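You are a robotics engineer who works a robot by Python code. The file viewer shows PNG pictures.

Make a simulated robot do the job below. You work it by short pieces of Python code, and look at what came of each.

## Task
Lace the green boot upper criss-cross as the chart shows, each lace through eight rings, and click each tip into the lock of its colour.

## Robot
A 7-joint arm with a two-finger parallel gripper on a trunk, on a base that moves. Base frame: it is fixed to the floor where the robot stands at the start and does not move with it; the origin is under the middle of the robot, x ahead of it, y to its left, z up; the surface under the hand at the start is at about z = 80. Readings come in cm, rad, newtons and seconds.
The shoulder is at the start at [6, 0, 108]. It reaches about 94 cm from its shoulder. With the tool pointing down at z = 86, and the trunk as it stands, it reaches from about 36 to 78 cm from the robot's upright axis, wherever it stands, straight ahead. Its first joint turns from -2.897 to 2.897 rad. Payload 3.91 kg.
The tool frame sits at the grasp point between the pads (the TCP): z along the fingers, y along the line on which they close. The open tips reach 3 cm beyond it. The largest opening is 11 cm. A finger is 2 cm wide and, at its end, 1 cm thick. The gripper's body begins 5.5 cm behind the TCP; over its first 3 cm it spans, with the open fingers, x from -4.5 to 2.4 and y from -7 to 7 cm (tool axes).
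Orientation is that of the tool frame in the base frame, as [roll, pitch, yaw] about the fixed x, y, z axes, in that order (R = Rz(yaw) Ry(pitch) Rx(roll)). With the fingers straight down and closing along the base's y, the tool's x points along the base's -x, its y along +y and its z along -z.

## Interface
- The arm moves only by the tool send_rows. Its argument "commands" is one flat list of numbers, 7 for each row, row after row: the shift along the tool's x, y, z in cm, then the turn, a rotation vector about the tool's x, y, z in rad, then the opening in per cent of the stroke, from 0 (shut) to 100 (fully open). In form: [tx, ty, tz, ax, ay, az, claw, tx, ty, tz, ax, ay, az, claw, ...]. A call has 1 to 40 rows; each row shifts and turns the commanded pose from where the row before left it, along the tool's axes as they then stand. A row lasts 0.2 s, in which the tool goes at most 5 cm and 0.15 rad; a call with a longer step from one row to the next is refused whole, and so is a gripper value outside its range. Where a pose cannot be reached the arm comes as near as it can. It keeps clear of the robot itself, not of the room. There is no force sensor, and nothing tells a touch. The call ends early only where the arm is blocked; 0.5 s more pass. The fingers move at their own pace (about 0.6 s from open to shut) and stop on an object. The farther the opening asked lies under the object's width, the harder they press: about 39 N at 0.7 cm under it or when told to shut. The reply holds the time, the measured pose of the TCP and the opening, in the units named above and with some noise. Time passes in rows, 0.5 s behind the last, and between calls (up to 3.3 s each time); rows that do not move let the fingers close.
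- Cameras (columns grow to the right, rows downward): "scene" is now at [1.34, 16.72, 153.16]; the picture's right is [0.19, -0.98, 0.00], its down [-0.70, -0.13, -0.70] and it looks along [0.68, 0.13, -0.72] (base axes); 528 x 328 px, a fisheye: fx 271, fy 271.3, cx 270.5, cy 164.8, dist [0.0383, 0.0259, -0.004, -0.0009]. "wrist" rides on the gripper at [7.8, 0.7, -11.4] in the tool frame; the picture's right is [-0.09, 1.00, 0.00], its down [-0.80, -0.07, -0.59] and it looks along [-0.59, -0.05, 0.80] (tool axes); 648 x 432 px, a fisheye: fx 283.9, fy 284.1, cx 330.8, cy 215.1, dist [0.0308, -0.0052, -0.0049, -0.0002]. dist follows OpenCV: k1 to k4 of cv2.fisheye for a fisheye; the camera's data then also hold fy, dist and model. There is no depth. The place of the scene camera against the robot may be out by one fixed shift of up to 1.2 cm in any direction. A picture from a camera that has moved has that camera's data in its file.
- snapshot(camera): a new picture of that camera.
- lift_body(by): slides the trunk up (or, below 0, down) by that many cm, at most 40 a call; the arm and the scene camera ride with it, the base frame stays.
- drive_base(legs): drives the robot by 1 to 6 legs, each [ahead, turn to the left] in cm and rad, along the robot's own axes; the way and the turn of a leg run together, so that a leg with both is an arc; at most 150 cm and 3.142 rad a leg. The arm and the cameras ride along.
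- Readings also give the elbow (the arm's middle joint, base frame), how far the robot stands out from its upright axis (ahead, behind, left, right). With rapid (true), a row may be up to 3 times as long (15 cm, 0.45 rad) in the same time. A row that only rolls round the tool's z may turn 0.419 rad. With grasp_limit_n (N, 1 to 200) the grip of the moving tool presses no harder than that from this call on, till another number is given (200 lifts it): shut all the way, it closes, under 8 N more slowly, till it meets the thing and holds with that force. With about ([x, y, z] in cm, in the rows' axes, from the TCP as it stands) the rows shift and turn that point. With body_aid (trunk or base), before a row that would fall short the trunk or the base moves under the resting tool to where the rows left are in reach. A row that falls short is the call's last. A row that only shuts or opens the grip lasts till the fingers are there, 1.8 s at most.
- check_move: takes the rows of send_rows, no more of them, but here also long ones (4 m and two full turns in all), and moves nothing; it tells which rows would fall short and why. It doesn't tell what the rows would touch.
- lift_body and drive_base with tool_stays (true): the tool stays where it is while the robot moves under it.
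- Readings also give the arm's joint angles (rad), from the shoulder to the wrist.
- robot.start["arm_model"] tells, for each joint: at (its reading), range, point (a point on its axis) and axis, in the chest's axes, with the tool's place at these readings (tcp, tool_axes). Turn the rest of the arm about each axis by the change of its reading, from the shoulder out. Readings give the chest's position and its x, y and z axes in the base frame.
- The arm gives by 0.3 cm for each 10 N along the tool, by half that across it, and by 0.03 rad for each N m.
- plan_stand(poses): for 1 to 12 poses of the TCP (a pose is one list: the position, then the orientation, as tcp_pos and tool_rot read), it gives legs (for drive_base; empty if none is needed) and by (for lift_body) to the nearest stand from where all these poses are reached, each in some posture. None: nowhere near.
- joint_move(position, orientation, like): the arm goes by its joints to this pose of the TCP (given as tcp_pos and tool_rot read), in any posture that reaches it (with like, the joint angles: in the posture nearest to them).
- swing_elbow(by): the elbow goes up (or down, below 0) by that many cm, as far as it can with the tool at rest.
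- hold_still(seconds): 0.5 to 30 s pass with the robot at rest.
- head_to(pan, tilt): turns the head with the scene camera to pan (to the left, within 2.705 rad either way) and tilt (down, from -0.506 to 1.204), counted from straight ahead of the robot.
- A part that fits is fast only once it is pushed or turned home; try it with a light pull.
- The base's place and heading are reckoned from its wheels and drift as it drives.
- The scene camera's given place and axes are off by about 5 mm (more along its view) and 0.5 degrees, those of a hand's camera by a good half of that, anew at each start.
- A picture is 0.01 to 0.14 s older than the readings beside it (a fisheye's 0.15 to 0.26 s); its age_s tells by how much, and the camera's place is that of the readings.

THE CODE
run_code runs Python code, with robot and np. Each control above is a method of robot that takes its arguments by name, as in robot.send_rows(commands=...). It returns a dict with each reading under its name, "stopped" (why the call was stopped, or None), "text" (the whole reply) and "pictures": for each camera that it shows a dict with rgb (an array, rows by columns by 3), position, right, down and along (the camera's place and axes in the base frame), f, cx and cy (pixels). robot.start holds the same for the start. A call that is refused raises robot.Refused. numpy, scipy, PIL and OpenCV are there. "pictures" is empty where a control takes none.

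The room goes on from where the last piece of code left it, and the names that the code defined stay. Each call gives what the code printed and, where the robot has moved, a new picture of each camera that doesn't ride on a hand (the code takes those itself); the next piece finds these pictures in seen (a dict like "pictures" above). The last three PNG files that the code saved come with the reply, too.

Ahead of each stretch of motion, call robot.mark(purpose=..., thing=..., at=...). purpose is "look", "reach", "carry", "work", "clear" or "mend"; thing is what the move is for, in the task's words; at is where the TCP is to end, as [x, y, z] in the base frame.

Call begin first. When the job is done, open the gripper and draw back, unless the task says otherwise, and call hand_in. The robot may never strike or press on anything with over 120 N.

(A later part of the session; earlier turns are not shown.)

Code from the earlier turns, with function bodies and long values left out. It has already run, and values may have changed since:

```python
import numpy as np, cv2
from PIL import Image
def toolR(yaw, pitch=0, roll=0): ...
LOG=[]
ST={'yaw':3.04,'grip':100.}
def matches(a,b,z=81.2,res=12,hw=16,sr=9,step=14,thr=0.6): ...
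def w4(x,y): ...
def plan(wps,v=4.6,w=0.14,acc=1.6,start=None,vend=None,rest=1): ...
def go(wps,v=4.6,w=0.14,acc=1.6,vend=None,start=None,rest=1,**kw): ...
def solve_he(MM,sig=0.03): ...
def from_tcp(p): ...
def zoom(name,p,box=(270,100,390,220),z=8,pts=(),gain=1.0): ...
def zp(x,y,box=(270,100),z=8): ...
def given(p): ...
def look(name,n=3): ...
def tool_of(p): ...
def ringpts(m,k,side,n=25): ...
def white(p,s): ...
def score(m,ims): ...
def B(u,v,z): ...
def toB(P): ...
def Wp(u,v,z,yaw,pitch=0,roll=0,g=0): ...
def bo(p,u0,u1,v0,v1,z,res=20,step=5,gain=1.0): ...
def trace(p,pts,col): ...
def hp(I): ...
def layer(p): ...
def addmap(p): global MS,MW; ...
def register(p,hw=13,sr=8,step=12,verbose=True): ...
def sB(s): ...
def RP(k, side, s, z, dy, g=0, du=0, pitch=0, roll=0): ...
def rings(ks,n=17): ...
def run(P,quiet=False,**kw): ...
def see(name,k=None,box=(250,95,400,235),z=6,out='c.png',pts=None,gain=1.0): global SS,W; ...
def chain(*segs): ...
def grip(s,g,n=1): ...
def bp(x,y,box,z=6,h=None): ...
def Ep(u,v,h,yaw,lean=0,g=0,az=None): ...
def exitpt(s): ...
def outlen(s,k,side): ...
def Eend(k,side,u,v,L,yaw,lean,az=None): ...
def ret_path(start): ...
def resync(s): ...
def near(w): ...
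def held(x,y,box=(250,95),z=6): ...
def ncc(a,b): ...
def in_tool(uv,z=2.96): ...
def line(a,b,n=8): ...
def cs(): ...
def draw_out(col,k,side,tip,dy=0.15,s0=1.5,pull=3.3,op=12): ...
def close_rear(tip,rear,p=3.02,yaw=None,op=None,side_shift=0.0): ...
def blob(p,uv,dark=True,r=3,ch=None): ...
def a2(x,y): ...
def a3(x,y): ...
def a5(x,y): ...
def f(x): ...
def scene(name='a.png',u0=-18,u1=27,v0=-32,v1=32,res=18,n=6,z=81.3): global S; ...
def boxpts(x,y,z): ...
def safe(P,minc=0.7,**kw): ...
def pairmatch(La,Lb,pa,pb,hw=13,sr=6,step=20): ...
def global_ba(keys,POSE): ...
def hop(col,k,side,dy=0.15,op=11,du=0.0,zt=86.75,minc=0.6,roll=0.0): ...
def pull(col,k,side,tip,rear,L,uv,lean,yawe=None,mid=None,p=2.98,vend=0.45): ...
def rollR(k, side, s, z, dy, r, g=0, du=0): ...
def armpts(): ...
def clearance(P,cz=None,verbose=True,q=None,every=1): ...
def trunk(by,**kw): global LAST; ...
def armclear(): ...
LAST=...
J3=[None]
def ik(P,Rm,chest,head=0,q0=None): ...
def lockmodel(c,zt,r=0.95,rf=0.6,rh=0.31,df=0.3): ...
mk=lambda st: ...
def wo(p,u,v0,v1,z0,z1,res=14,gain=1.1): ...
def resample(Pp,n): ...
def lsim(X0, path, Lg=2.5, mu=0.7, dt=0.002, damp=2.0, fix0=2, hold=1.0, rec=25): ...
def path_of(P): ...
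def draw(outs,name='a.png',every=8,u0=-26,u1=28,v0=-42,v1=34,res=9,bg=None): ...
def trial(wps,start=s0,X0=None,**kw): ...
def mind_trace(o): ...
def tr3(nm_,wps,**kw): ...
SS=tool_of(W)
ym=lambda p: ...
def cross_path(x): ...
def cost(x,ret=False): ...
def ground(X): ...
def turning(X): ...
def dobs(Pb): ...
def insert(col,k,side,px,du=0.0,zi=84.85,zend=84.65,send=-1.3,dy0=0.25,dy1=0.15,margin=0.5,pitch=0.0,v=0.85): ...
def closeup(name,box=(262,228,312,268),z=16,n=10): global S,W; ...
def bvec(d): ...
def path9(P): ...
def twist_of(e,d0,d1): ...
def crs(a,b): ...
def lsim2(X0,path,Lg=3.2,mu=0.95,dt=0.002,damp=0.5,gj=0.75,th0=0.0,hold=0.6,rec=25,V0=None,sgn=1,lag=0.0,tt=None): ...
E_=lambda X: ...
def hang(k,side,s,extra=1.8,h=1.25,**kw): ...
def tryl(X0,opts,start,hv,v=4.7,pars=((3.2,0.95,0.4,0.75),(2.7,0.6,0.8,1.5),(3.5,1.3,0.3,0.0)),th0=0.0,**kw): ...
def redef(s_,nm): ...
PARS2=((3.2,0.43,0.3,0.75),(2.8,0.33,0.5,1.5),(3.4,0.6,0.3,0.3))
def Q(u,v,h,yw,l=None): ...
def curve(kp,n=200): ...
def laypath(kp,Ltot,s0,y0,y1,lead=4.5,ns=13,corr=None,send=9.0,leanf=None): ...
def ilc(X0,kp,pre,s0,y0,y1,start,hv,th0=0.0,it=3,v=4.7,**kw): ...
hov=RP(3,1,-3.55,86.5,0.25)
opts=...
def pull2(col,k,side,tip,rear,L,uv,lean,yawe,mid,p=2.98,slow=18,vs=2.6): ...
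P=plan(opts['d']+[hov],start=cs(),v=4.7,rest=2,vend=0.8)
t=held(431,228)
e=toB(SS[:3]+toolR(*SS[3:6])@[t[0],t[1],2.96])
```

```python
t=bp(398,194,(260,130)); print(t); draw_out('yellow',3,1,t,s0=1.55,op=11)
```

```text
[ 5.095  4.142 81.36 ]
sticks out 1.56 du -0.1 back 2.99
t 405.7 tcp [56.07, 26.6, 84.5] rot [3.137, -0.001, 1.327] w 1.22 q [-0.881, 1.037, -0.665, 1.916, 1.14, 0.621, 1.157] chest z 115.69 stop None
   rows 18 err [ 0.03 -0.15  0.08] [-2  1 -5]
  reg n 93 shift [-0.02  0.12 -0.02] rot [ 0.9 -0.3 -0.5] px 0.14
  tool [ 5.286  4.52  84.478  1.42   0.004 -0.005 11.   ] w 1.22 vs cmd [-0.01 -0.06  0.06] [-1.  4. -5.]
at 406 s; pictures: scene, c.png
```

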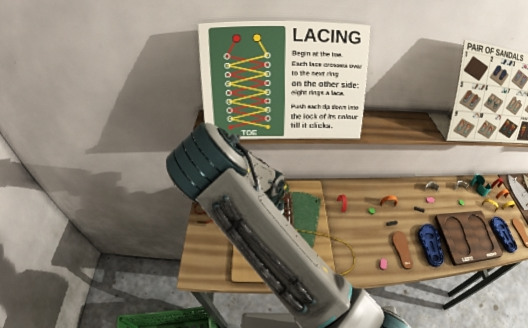

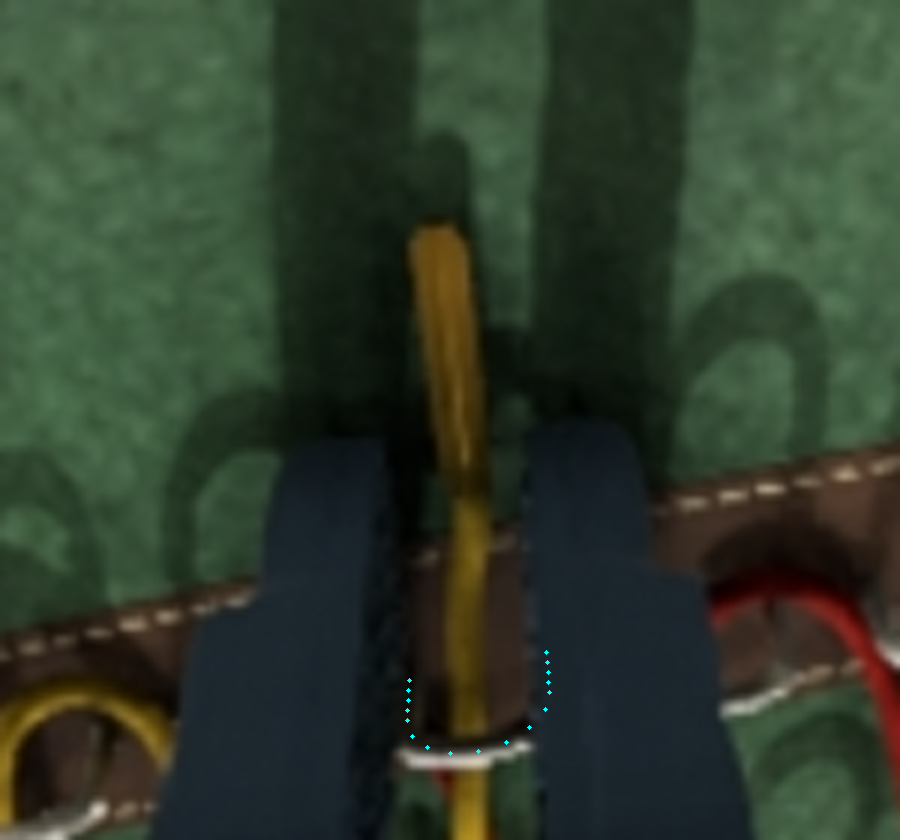

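```python
tip=bp(438,223,(250,95)); rear=bp(470,500,(250,95)); print(tip,rear,np.linalg.norm(tip-rear))
E=Eend(3,1,-6,11,82.0,1.7,1.0); print(sB(E))
X1=hang(3,1,E,extra=1.2); print(np.linalg.norm(np.diff(X1,axis=0),axis=1).sum())
hov=RP(4,-1,-3.55,86.5,0.25); hov[3]+=2*np.pi
tL=[Q(-12.5,22,43,3.2),Q(-6.5,31,33,3.6),Q(2.5,30,23,4.0),Q(6,20.5,13,4.4,0.25),Q(6.5,11.5,5.2,4.75,0.08),Q(6.1,5.5,2.9,4.92,0)]
opts={'a':[Q(-6,3,73,2.0),Q(-10,1,65,2.3),Q(-13.5,8,56,2.7)]+tL,
      'b':[Q(-6,1,74,2.0),Q(-9,-2,67,2.3),Q(-13.5,5,58,2.7)]+tL,
      'c':[Q(-8,5,72,2.0),Q(-11.5,5,63,2.3),Q(-13.5,12,54,2.7)]+tL,
      'd':[Q(-5,0,74,2.0),Q(-8,-4,68,2.3),Q(-13,2,60,2.7)]+tL}
tryl(X1,opts,E,hov,pars=PARS2,th0=-1.8)
```

```text
[ 5.829  7.509 81.36 ] [ 5.424  4.639 81.36 ] 2.8985727855764183
[ -8.342  10.426 165.135   1.902   0.391  -0.947   0.   ]
86.26160799727398
a 33 [(-0.92, -0.0, 6.5), (-0.92, 0.7, 6.4), (-0.92, 0.1, 6.5)]
b 34 [(-0.92, 0.2, 6.4), (-0.92, 0.8, 6.3), (-0.92, 0.3, 6.4)]
c 33 [(-0.92, -0.1, 6.4), (-0.92, 6.6, 5.2), (-0.92, 0.1, 6.5)]
d 35 [(-0.92, 0.3, 6.3), (-0.92, 0.7, 6.2), (-0.92, 0.3, 6.4)]
at 406 s; pictures: a.png
```

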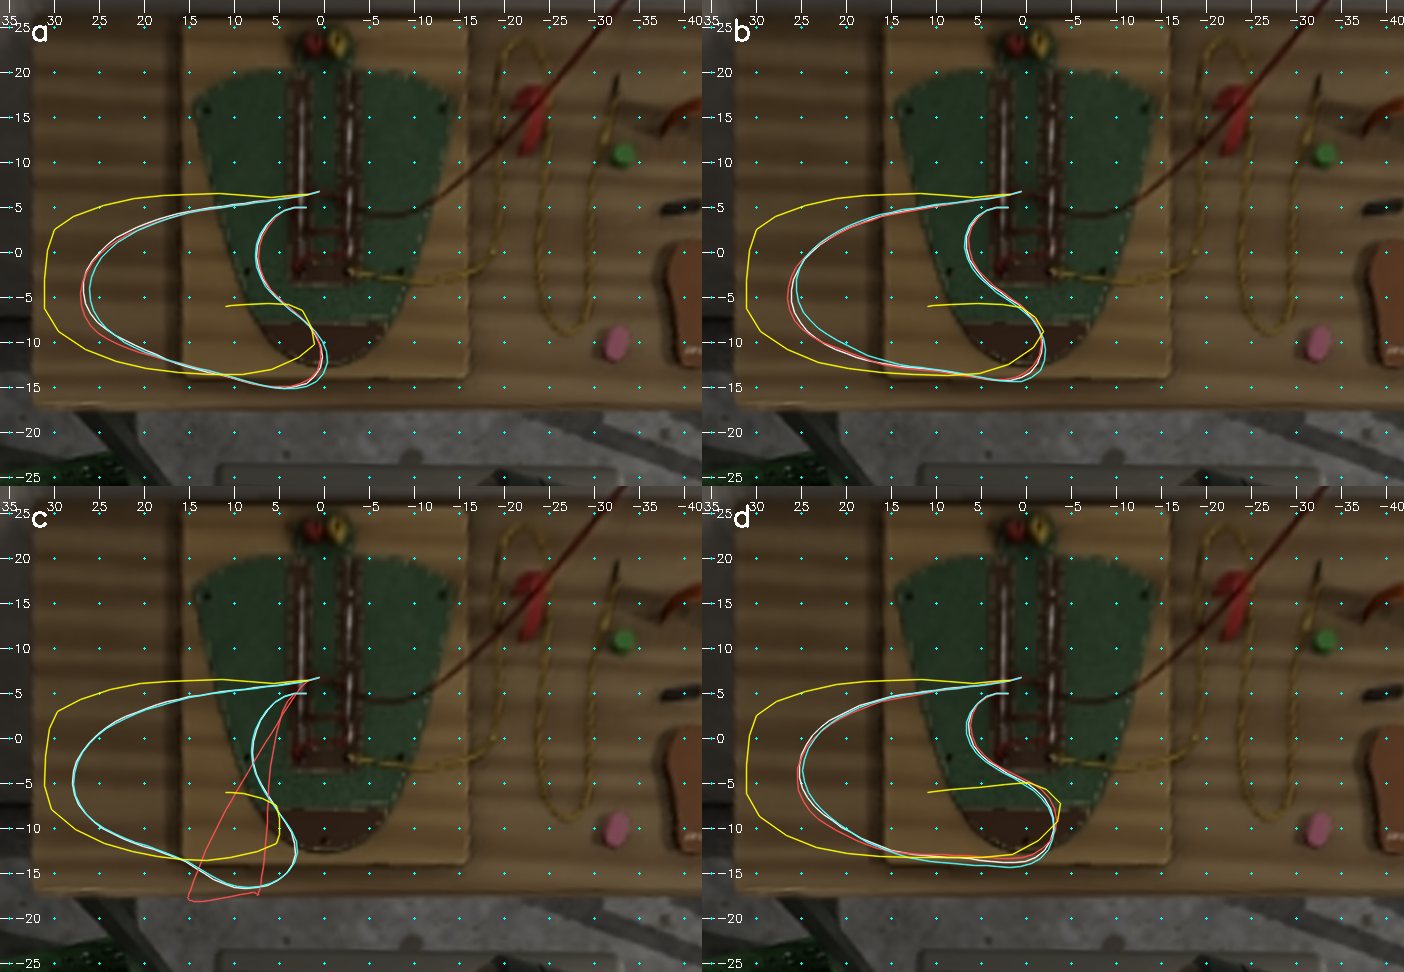

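```python
y0=1.42
P=pull2('yellow',3,1,tip,rear,82.0,(-6,11),1.0,1.7,[Ep(5.3,8,1.8,y0),Ep(1.5,13,15,y0+0.05),Ep(-3,13.5,47,1.58,0.42)]); print(len(P))
J3[0]=0.2; clearance(P); J3[0]=LAST['joint angles'][2]
if safe(P): closeup('y3e',(255,208,315,258),14); armclear()
```

```text
grip at [ 5.413  4.559 84.31   1.43   0.     0.    11.   ]
36
  clearance (4.23, 11, 'hand', 4.23, 'arm', 9.89, 'ikerr', 0.0, [1.3, 13.9, 100.3]) table 34.7
every row is in reach
  clearance (4.23, 11, 'hand', 4.23, 'arm', 9.89, 'ikerr', 0.0, [1.3, 13.9, 100.3]) table 34.7
t 413.9 tcp [43.33, 33.82, 165.05] rot [2.199, -0.385, 1.815] w 0.44 q [-1.087, -0.267, -0.255, 1.222, -0.241, 1.192, 2.194] chest z 115.54 stop None
   rows 35 err [ 0.34 -0.01 -0.08] [ 5 -6  4]
  elbow [-41.2 -17.8 153.2] upper arm to table 34.6 wrist [-22.1   0.7 176.2]
at 415 s; pictures: scene, a.png, b.png
```

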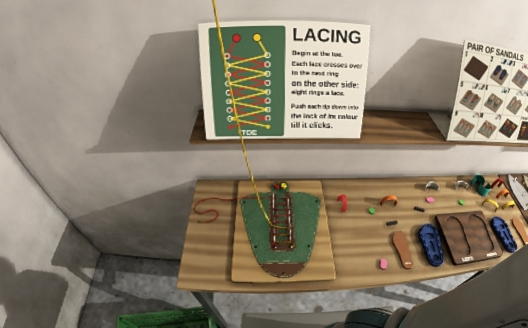

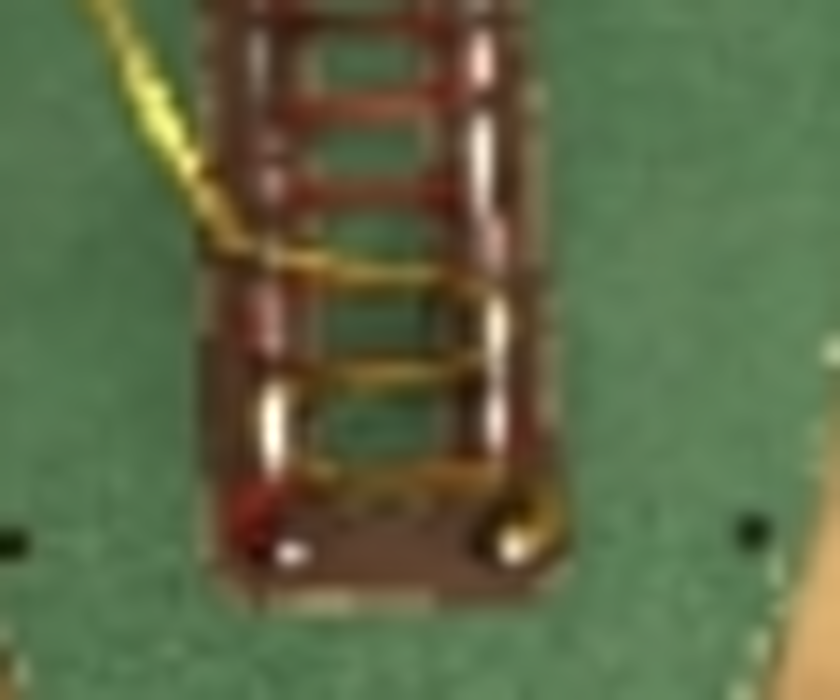

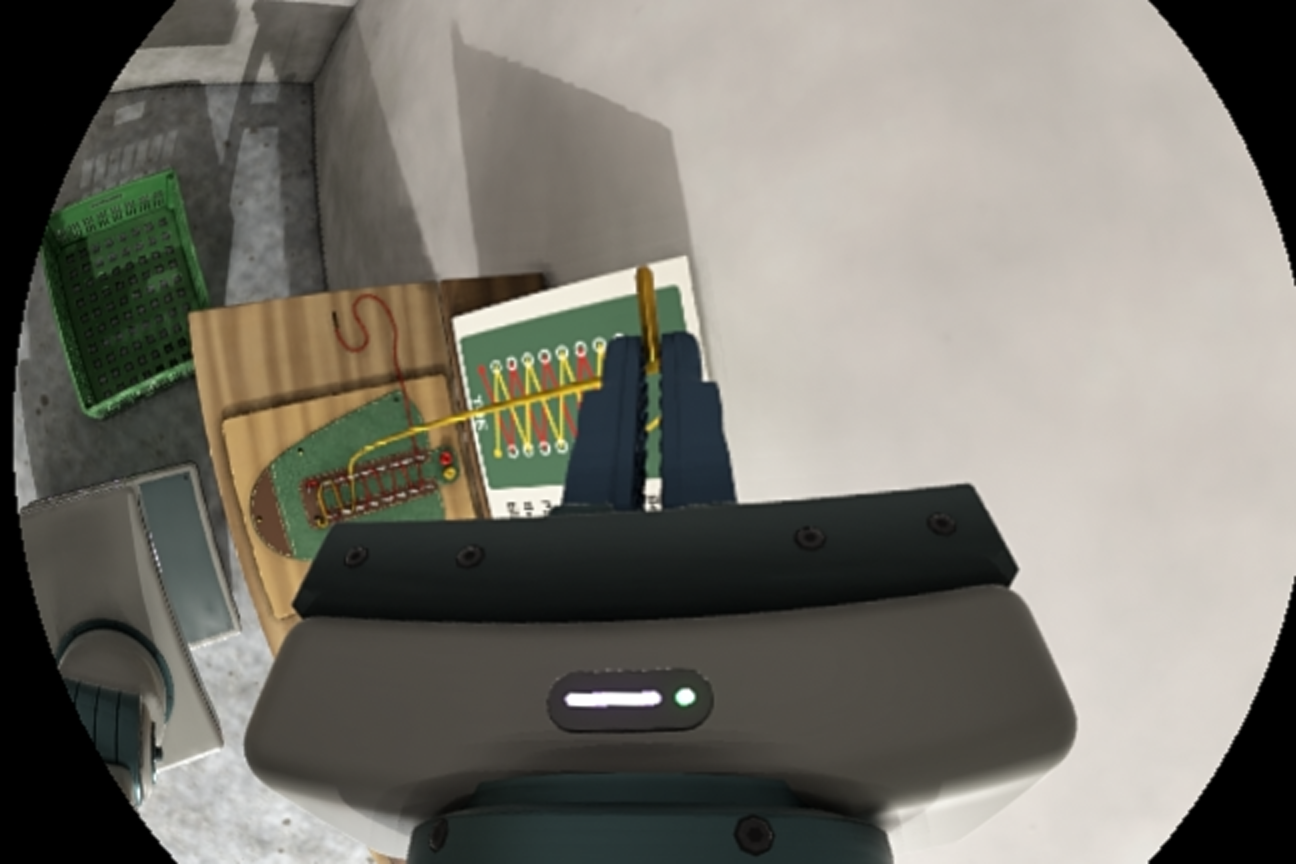

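```python
w_=[Q(-6,1,74,2.0),Q(-9,-2,67,2.3),Q(-13.3,5,58,2.7),Q(-12.5,21.5,43,3.2),Q(-7,30.5,33,3.6),Q(1.5,29.5,23,4.0),Q(4.8,20.5,13,4.4,0.22),Q(6.0,11.5,5.2,4.75,0.08),Q(6.1,5.5,2.9,4.92,0)]
hov=RP(4,-1,-3.55,86.4,0.25); hov[3]+=2*np.pi
P=plan(w_+[hov],start=cs(),v=4.7,rest=2,vend=0.8); print(len(P)); J3[0]=LAST['joint angles'][2]
robot.mark(purpose='carry',thing='yellow lace tip to the fourth right ring',at=list(hov[:3]))
if safe(P,1.0):
    ST['yaw']-=2*np.pi; see('y4a',4); scene('a.png',-22,27,-36,34,16); armclear()
```

```text
35
every row is in reach
  clearance (3.18, 24, 'hand', 3.18, 'arm', 9.89, 'ikerr', 0.0, [3.8, 19.9, 97.5]) table 34.6
t 422.4 tcp [57.04, 22.84, 86.39] rot [3.135, -0.002, -1.406] w 0.44 q [-0.328, 0.846, -0.063, 1.913, 0.117, 0.393, -1.663] chest z 115.59 stop None
   rows 34 err [ 0.03 -0.07 -0.01] [ 7  2 -7]
  reg n 106 shift [-0.1   0.01  0.03] rot [-0.3 -6.8  6.6] px 0.07
  tool [ 6.637  0.774 86.434 -1.324  0.003 -0.007  0.   ] w 0.44 vs cmd [ 0.01 -0.07  0.03] [-3.  3. -7.]
  elbow [ -9.5  -2.3 138. ] upper arm to table 34.6 wrist [  6.9   0.8 107. ]
at 422 s; pictures: scene, c.png, a.png
```

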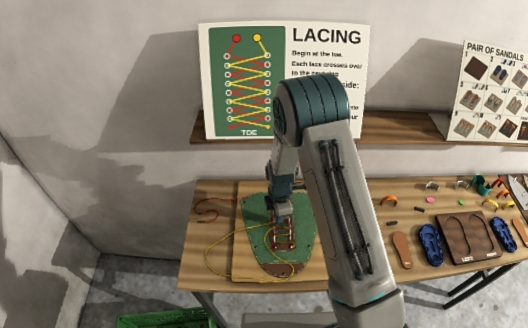

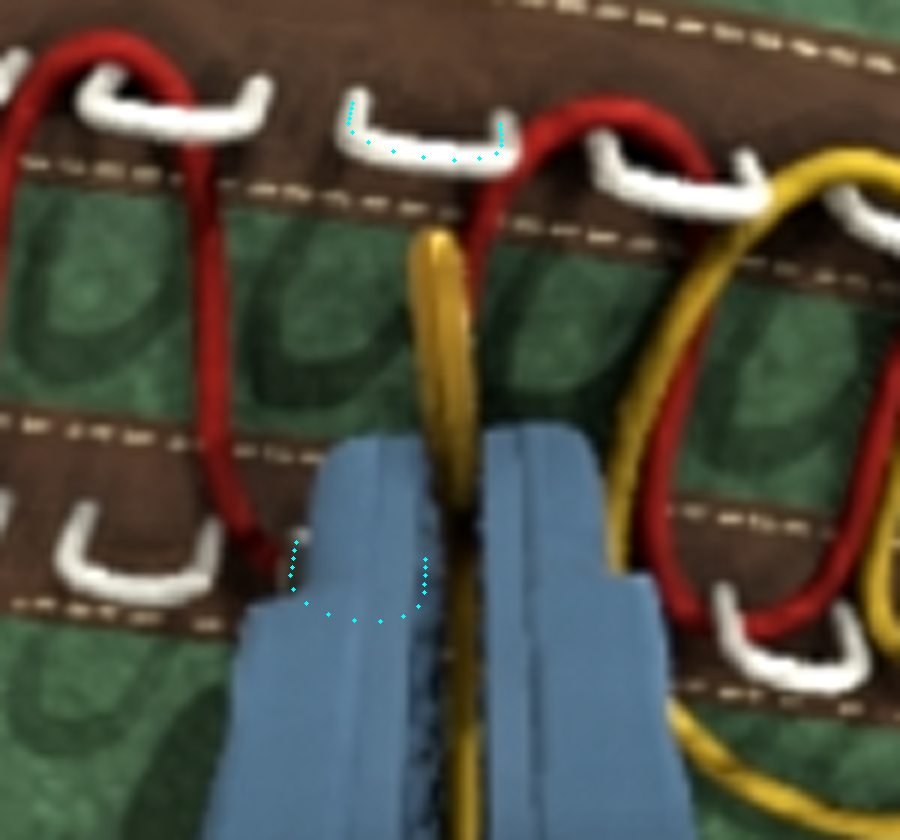

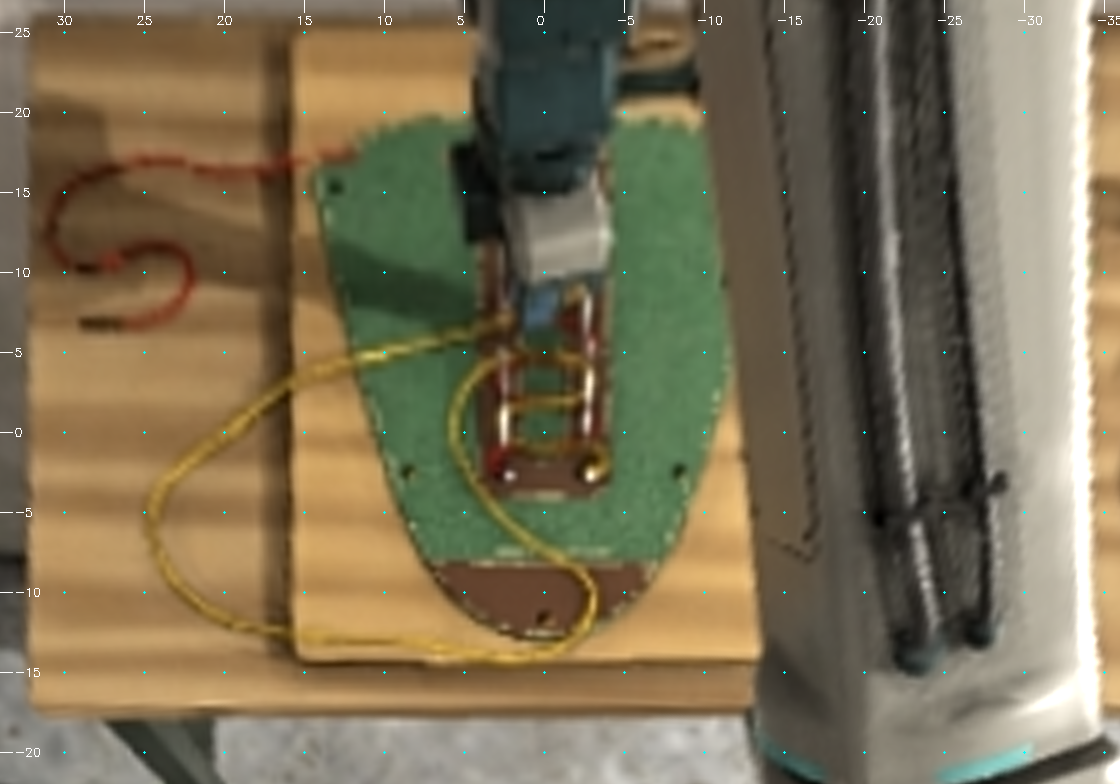

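```python
J3[0]=LAST['joint angles'][2]
t=held(434,228); insert('yellow',4,-1,t[0],zi=84.85,zend=84.62)
e=toB(SS[:3]+toolR(*SS[3:6])@[t[0],t[1],2.96]); print('tip end',e)
```

```text
held tip [3.042 0.04  2.96 ]
  clearance (3.49, 7, 'hand', 4.76, 'arm', 3.49, 'ikerr', 0.0, [7.3, -1.3, 84.6]) table 34.7
t 424.0 tcp [57.56, 20.72, 84.6] rot [-3.14, 0.008, -1.503] w 0.44 q [-0.271, 0.888, -0.056, 1.899, 0.143, 0.358, -1.642] chest z 115.59 stop None
   rows 7 err [ 0.07  0.02 -0.02] [10 -8  2]
  reg n 123 shift [0.   0.03 0.05] rot [-0.4 -0.6 -0.1] px 0.05
  tool [ 7.37  -1.306 84.637 -1.413 -0.006  0.002  0.   ] w 0.44 vs cmd [0.06 0.01 0.02] [ 7. -6.  2.]
tip end [ 7.811 -4.299 81.66 ]
at 424 s; pictures: scene, c.png
```

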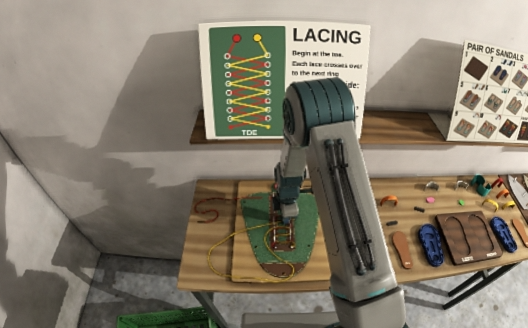

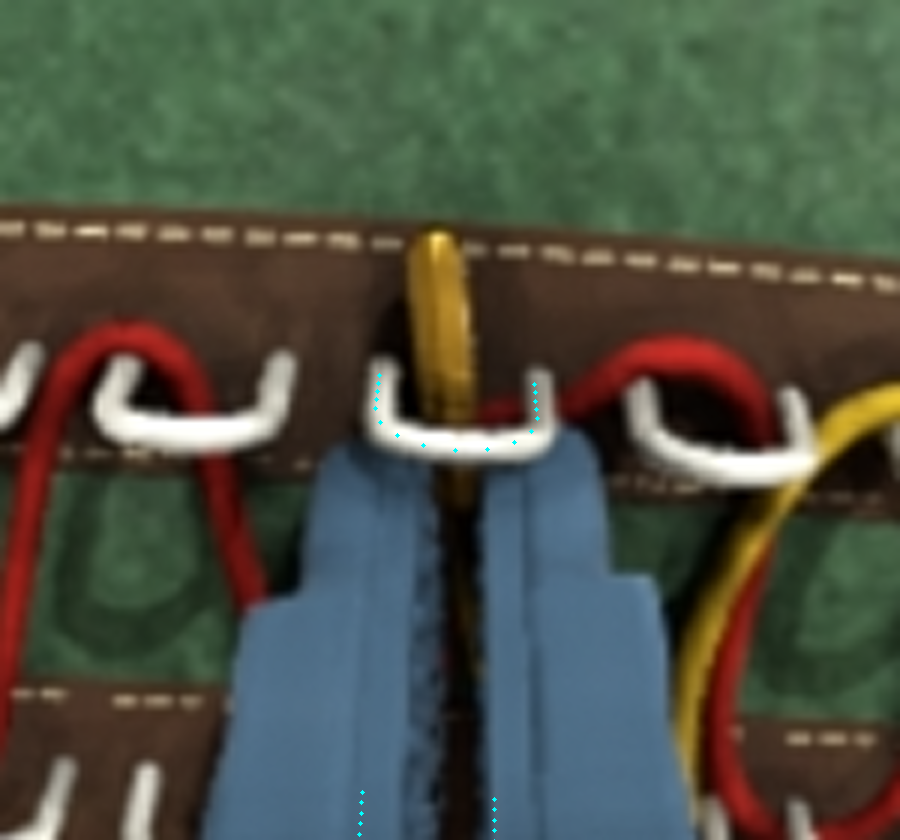

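```python
hop('yellow',4,-1)
```

```text
clearance (2.64, 7, 'hand', 3.12, 'arm', 2.64, 'ikerr', 0.0, [7.7, -4.1, 86.6]) table 34.7
t 426.4 tcp [57.84, 17.75, 86.58] rot [-3.14, 0.005, -1.507] w 1.4 q [-0.209, 0.845, -0.052, 1.915, 0.117, 0.384, -1.676] chest z 115.59 stop None
   rows 9 err [ 0.18 -0.1   0.03] [ 6 -5  2]
  reg n 148 shift [-0.03 -0.13  0.  ] rot [ 0.5 -0.4 -1.3] px 0.07
  tool [ 7.806 -4.172 86.481 -1.417 -0.004  0.003 13.   ] w 1.4 vs cmd [ 0.07 -0.04 -0.07] [ 4. -4.  3.]
at 426 s; pictures: scene, c.png
```

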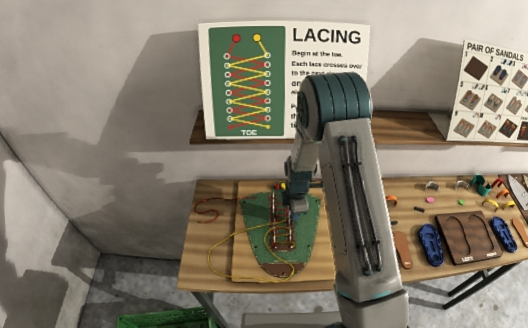

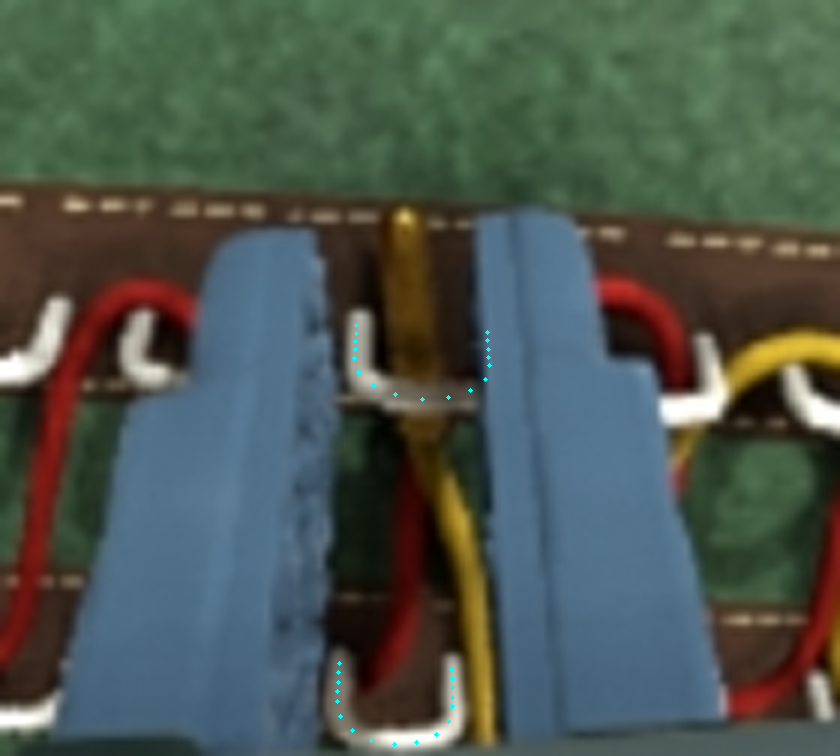

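```python
t=bp(403,208,(260,130)); print(t); draw_out('yellow',4,-1,t,s0=1.6,op=11)
```

```text
[ 7.81 -4.19 81.36]
sticks out 1.61 du 0.05 back 2.99
t 430.3 tcp [57.72, 17.22, 84.19] rot [-3.142, -0.004, -1.508] w 1.22 q [-0.211, 0.895, -0.066, 1.901, 0.141, 0.349, -1.7] chest z 115.7 stop None
   rows 18 err [ 0.03 -0.14 -0.23] [5 4 0]
  reg n 132 shift [-0.07 -0.01  0.23] rot [-0.3 -0.4 -1. ] px 0.06
  tool [ 7.798 -4.725 84.317 -1.418  0.003  0.001 11.   ] w 1.22 vs cmd [-0.01 -0.1  -0.1 ] [3. 3. 1.]
at 430 s; pictures: scene, c.png
```

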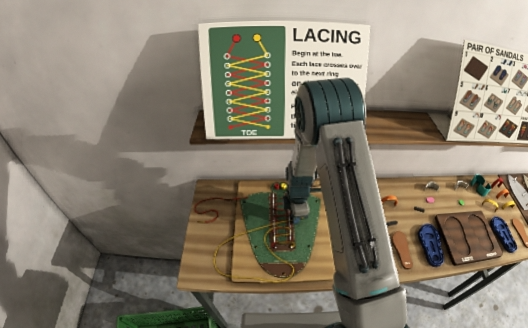

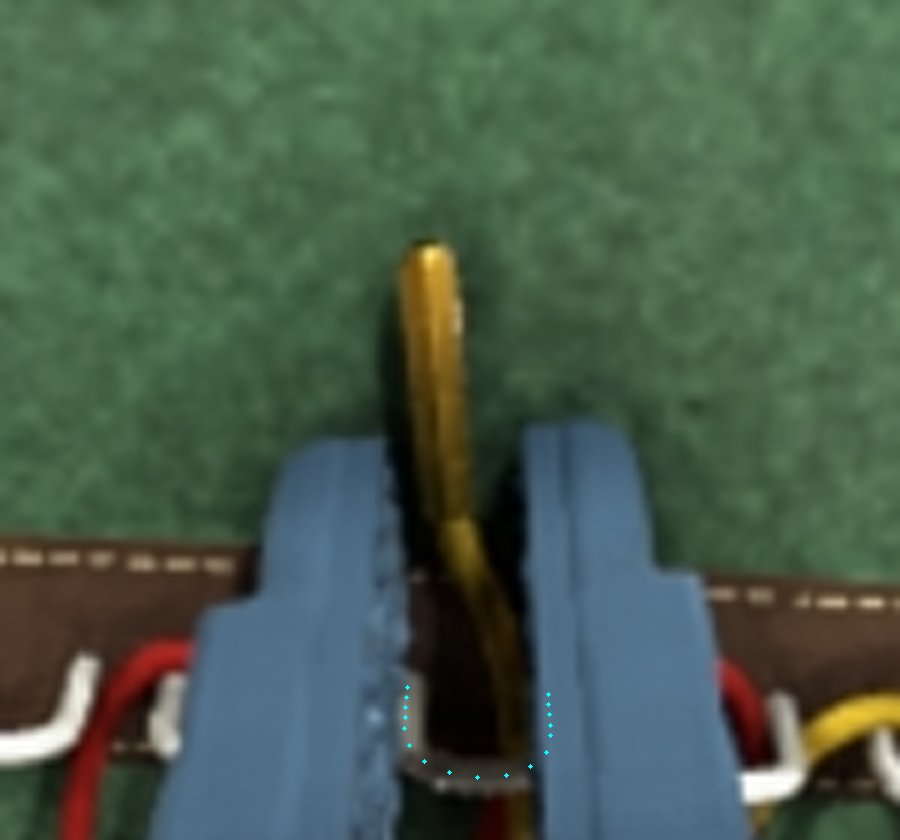

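```python
tip=bp(427,241,(250,95)); rear=bp(452,520,(250,95)); print(tip,rear,np.linalg.norm(tip-rear))
J3[0]=0.0
for uv,l in [((-9,-9),0.9),((-9,-9),0.55),((-9,-12),0.45),((-7,-12),0.4),((-7,-12),0.3)]:
    E=Eend(4,-1,uv[0],uv[1],75.2,-1.7,l); q,e,pts=ik(E[:3],toolR(*E[3:6]),np.array([4.5,15.42,115.6]),-0.105,np.array([0.2,-0.2,0.0,1.2,0,0.9,-1.6])); print(uv,l,q.round(2),round(e,2),toB(pts[3]).round(1))
for r in LOG:
    if 'chest position' in r and 'trunk' in (r.get('text') or '')[:300].lower().split('t:')[0]: print(r['text'][:250],toB(np.array(r['elbow'])).round(1))
zs=[(round(r['chest position'][2],1),toB(np.array(r['elbow'])).round(0).tolist(),np.round(r['joint angles'][1],2)) for r in LOG if 'chest position' in r]
for a,b in zip(zs[:-1],zs[1:]):
    if abs(a[0]-b[0])>2: print(a,b)
```

```text
[ 8.281 -7.615 81.36 ] [ 7.888 -4.729 81.36 ] 2.9127436185212425
(-9, -9) 0.9 [-0.02 -0.57  0.    1.64  0.07  1.18 -1.43] 0.0 [-56.2 -11.6 149.7]
(-9, -9) 0.55 [-0.04 -0.34  0.    1.32  0.03  1.61 -1.4 ] 0.0 [-48.2 -11.8 152.7]
(-9, -12) 0.45 [ 0.05 -0.28  0.    1.25  0.02  1.73 -1.5 ] 0.0 [-45.9 -11.1 153.2]
(-7, -12) 0.4 [ 0.04 -0.19  0.    1.14  0.02  1.79 -1.49] 0.0 [-42.4 -11.3 153.6]
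(-7, -12) 0.3 [ 0.04 -0.12  0.    1.04  0.01  1.92 -1.49] 0.0 [-39.6 -11.5 153.8]
(90.0, [-34.0, -12.0, 128.0], np.float64(0.02)) (116.0, [-46.0, -11.0, 154.0], np.float64(-0.29))
(116.1, [-38.0, -11.0, 154.0], np.float64(-0.08)) (95.1, [-19.0, -8.0, 127.0], np.float64(0.48))
(95.1, [-51.0, -7.0, 131.0], np.float64(-0.45)) (85.2, [-30.0, -12.0, 122.0], np.float64(0.15))
(85.2, [-32.0, -12.0, 123.0], np.float64(0.1)) (73.0, [-24.0, -10.0, 108.0], np.float64(0.3))
(72.6, [-38.0, -9.0, 111.0], np.float64(-0.04)) (68.0, [-38.0, -9.0, 106.0], np.float64(-0.04))
(68.0, [-14.0, -14.0, 97.0], np.float64(0.63)) (70.9, [-15.0, -15.0, 100.0], np.float64(0.63))
(71.1, [-21.0, 1.0, 102.0], np.float64(0.54)) (84.2, [-21.0, 1.0, 115.0], np.float64(0.55))
(84.1, [-38.0, -12.0, 122.0], np.float64(-0.06)) (115.7, [-37.0, -12.0, 154.0], np.float64(-0.06))
at 430 s; pictures: none, as the robot has not moved
```

```python
E=Eend(4,-1,-8,-8,75.2,-1.75,0.6); print(sB(E),toB(exitpt(E)))
X1=hang(4,-1,E,extra=1.3); print(np.linalg.norm(np.diff(X1,axis=0),axis=1).sum())
def sink(X,E,dz,th0):
    Pz=np.array([E+[0,0,-dz*x,0,0,0,0] for x in np.linspace(0,1,int(dz/1.65)+1)]); o,m,th=lsim2(X,path9(Pz),mu=0.43,damp=0.4,th0=th0,hold=1.0); return o[-1],th[-1],Pz[-1]
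X2,TH2,E2=sink(X1,E,21,4.3); print(X2[:26:2].round(1),TH2)
hov=RP(5,1,-3.55,86.3,0.25); hov[3]-=2*np.pi
def tR_(u): return [Q(3,-28.5,22,-3.9),Q(6.3,-20,12.5,-4.35,0.25),Q(8.0,-11.5,4.8,-4.73,0.1),Q(8.5,-5.5,2.7,-4.92,0)]
opts={'a':[Q(-12,-16,46,-2.35),Q(-10,-26,38,-2.9),Q(-4,-30,30,-3.4)]+tR_(0),
      'b':[Q(-13,-13,47,-2.3),Q(-12,-25,38,-2.85),Q(-5,-30,30,-3.4)]+tR_(0),
      'c':[Q(-11,-18,46,-2.35),Q(-9,-27,38,-2.9),Q(-3,-30,30,-3.4)]+tR_(0)}
tryl(X2,opts,E2,hov,pars=PARS2,th0=TH2)
```

```text
[ -9.783  -9.118 158.025  -1.701  -0.163   0.58    0.   ] [ -8.     -8.    155.737]
79.37028235049993
[[  7.5  -2.   81.6]
 [  7.   -4.4  81.5]
 [  5.2  -6.   81.3]
 [  2.8  -6.8  81.3]
 [  0.4  -7.4  81.3]
 [ -2.   -7.8  81.3]
 [ -4.5  -8.3  81.3]
 [ -6.9  -8.6  81.3]
 [ -9.4  -8.9  81.3]
 [-11.8  -9.4  81.3]
 [-13.8 -10.3  82.4]
 [-14.2 -10.7  84.8]
 [-13.5 -10.5  87.2]] 7.9084002104535776
a 31 [(0.92, 3.1, -0.1), (0.92, 2.1, 0.1), (0.92, 2.7, -0.1)]
b 31 [(0.92, 2.9, -0.1), (0.92, 1.0, 0.1), (0.92, 3.3, -0.1)]
c 31 [(0.92, 3.0, -0.0), (0.92, 2.8, 0.0), (0.92, 2.6, -0.0)]
at 430 s; pictures: a.png
```

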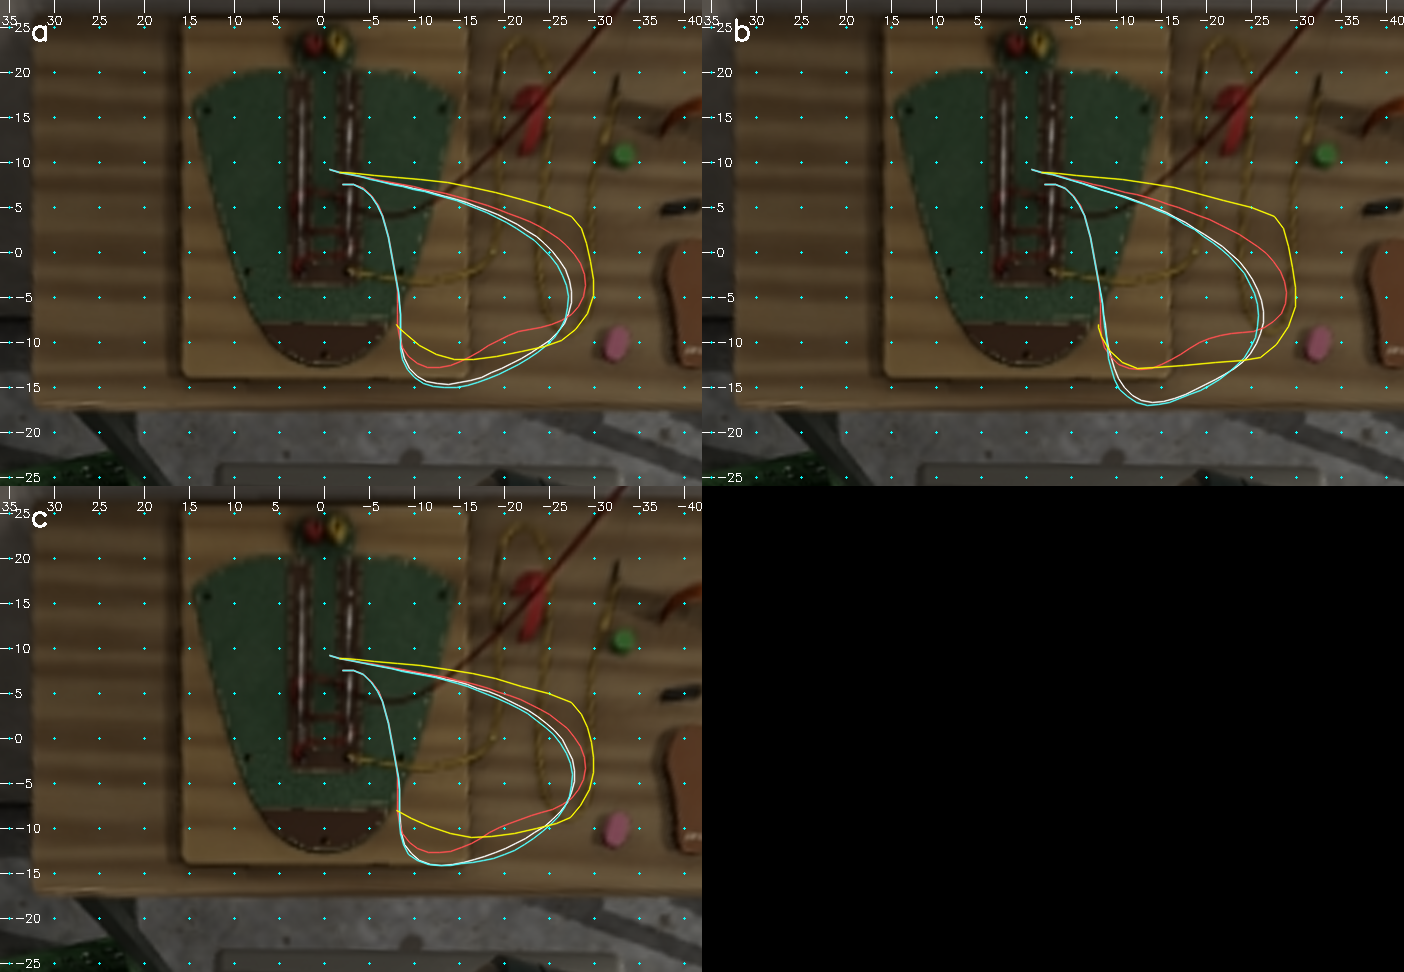

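```python
y0=-1.42
Ph=np.array([RP(5,1,s,z,0.15) for s,z in [(-3.5,86.3),(0,86.35),(1.55,86.15),(4.8,84.6)]])
for cz in (95,97,100): clearance(Ph,cz=cz,q=np.array([-0.2,0.6,0,1.7,0,0.8,2.0]))
P=pull2('yellow',4,-1,tip,rear,75.2,(-8,-7.5),0.6,-1.75,[Ep(7.5,-8,1.6,y0),Ep(3,-12.5,14,y0-0.05),Ep(-3,-11.5,44,-1.6,0.25)]); print(len(P)); J3[0]=LAST['joint angles'][2]
if safe(P): closeup('y4e',(255,203,315,253),14); armclear()
```

```text
clearance (1.57, 2, 'hand', 1.78, 'arm', 1.57, 'ikerr', 0.0, [10.2, 4.1, 86.2]) table 19.7
  clearance (1.48, 2, 'hand', 1.78, 'arm', 1.48, 'ikerr', 0.0, [10.2, 4.1, 86.2]) table 20.9
  clearance (1.36, 2, 'hand', 1.78, 'arm', 1.36, 'ikerr', 0.0, [10.2, 4.1, 86.2]) table 22.8
grip at [ 7.879 -4.662 84.31  -1.436  0.     0.    11.   ]
33
every row is in reach
  clearance (2.85, 6, 'hand', 4.0, 'arm', 2.85, 'ikerr', 0.0, [7.8, -8.1, 85.2]) table 34.7
t 437.1 tcp [39.91, 15.17, 157.97] rot [-2.565, 0.169, -1.789] w 0.43 q [-0.113, -0.346, -0.005, 1.34, 0.016, 1.548, -1.295] chest z 115.69 stop None
   rows 32 err [ 0.1   0.2  -0.08] [ 2  3 -1]
  elbow [-48.4 -12.6 152.7] upper arm to table 34.8 wrist [-21.3 -10.1 175. ]
at 439 s; pictures: scene, a.png, b.png
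```

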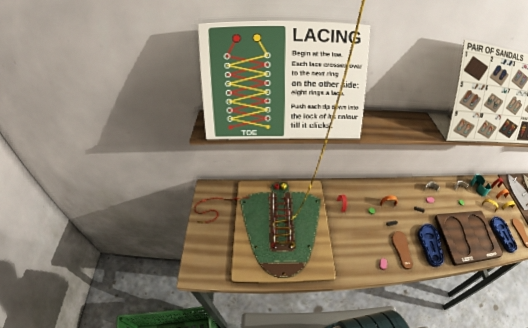

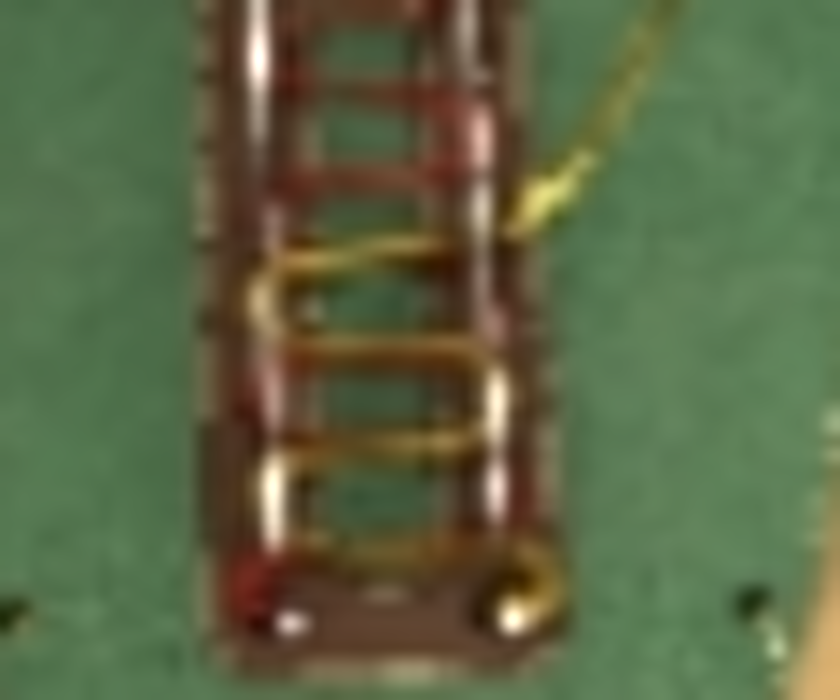

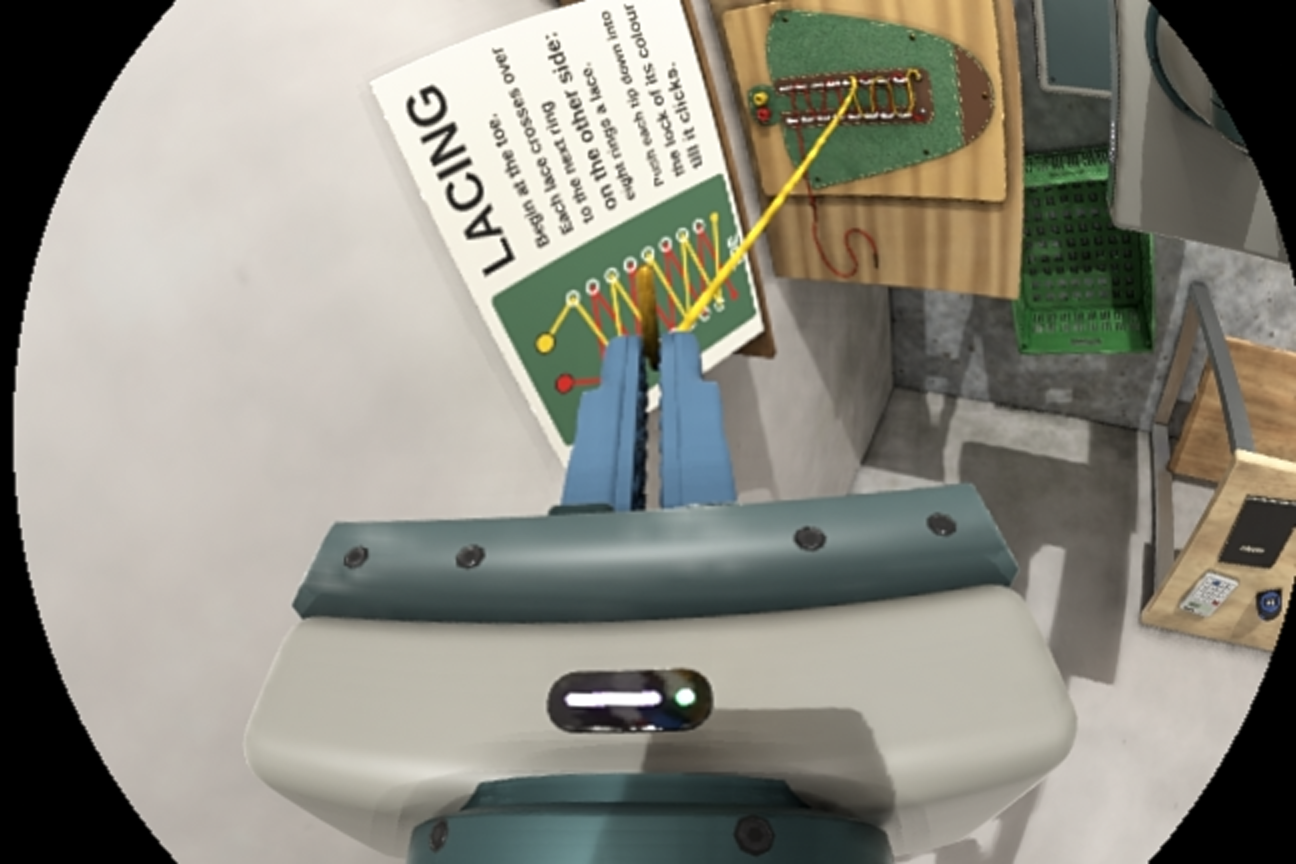

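```python
robot.mark(purpose='carry',thing='yellow lace tip to the fifth left ring',at=list(hov[:3]))
X1=hang(4,-1,cs(),extra=1.3); X2,TH2,E2=sink(X1,cs(),20,4.3)
ok=trunk(-20); print(ok); scene('b.png',-22,27,-36,34,16)
opts={'c':[Q(-11,-17,47,-2.35),Q(-9.5,-26.5,38.5,-2.9),Q(-3,-30,30,-3.4)]+tR_(0),'d':[Q(-10.5,-16,47,-2.35),Q(-10.5,-26,38.5,-2.9),Q(-4,-30,30,-3.4)]+tR_(0)}
tryl(X2,opts,cs(),hov,pars=PARS2,th0=TH2)
```

```text
t 441.5 tcp [39.91, 15.1, 137.93] rot [-2.565, 0.169, -1.789] w 0.43 q [-0.122, -0.346, -0.009, 1.337, 0.012, 1.55, -1.292] chest z 95.53 stop None
True
c 31 [(0.92, 2.9, -0.0), (0.92, 2.8, 0.0), (0.92, 2.6, 0.0)]
d 31 [(0.92, 2.8, 0.0), (0.92, 1.6, 0.1), (0.92, 2.6, 0.0)]
at 444 s; pictures: scene, b.png, a.png
```

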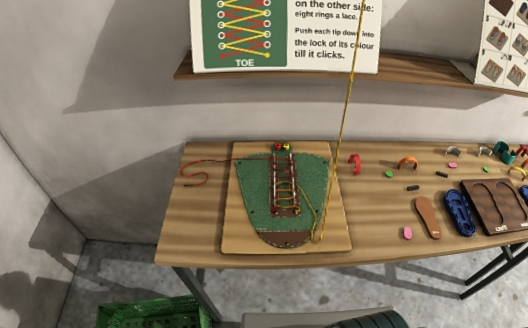

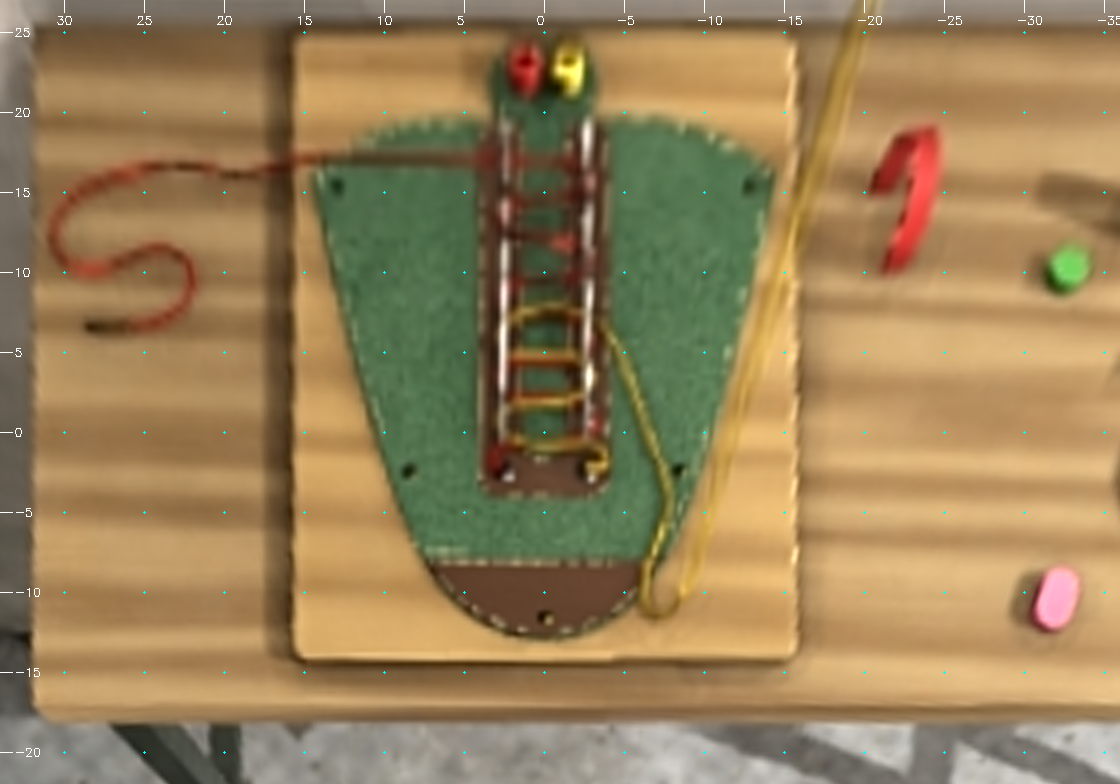

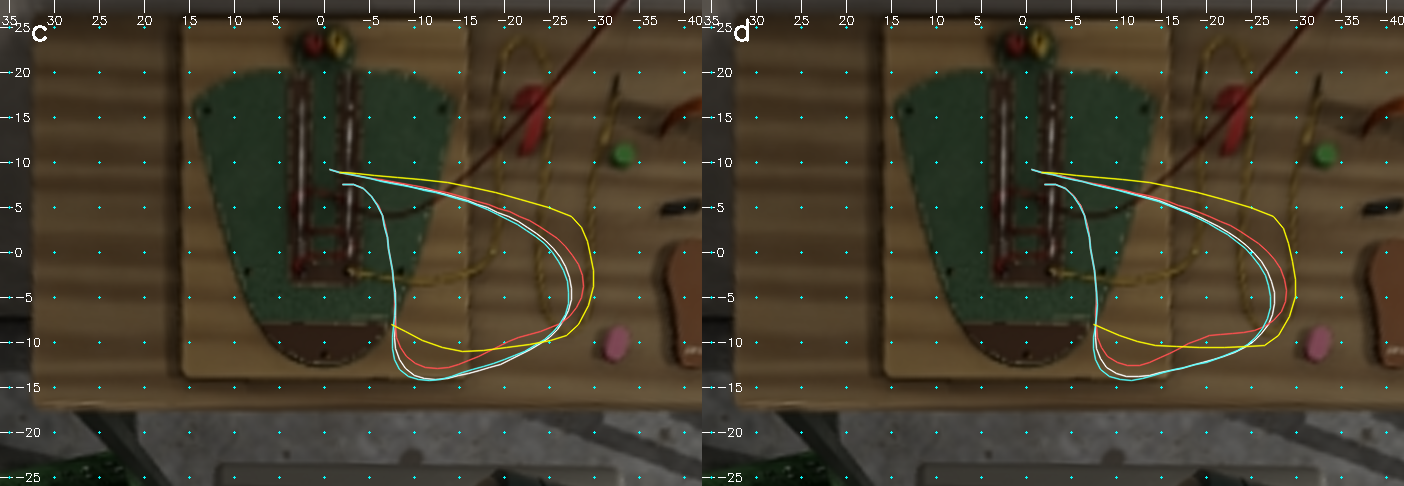

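```python
P=plan([Q(-11.5,-17,47,-2.35),Q(-10,-26.5,38.5,-2.9),Q(-3.3,-30,30,-3.4)]+tR_(0)+[hov],start=cs(),v=4.7,rest=2,vend=0.8); print(len(P)); J3[0]=LAST['joint angles'][2]
if safe(P,1.0):
    ST['yaw']+=2*np.pi; see('y5a',5); scene('a.png',-22,27,-36,34,16); armclear()
```

```text
32
every row is in reach
  clearance (2.22, 26, 'hand', 2.22, 'arm', 2.22, 'ikerr', 0.0, [8.7, -4.7, 86.8]) table 20.1
t 450.8 tcp [59.46, 21.02, 86.18] rot [-3.137, 0.002, 1.234] w 0.43 q [-0.225, 0.487, 0.012, 1.822, -0.009, 0.836, 2.044] chest z 95.54 stop None
   rows 31 err [ 0.11  0.01 -0.12] [ 5 -2  5]
  reg n 121 shift [0.03 0.08 0.1 ] rot [-1.   0.4  0.9] px 0.13
  tool [ 9.164 -0.565 86.19   1.324 -0.003  0.003  0.   ] w 0.43 vs cmd [ 0.04  0.27 -0.11] [ 3. -3.  3.]
  elbow [-18.5  -7.  127.4] upper arm to table 20.2 wrist [  9.3  -0.6 106.6]
at 451 s; pictures: scene, c.png, a.png
```

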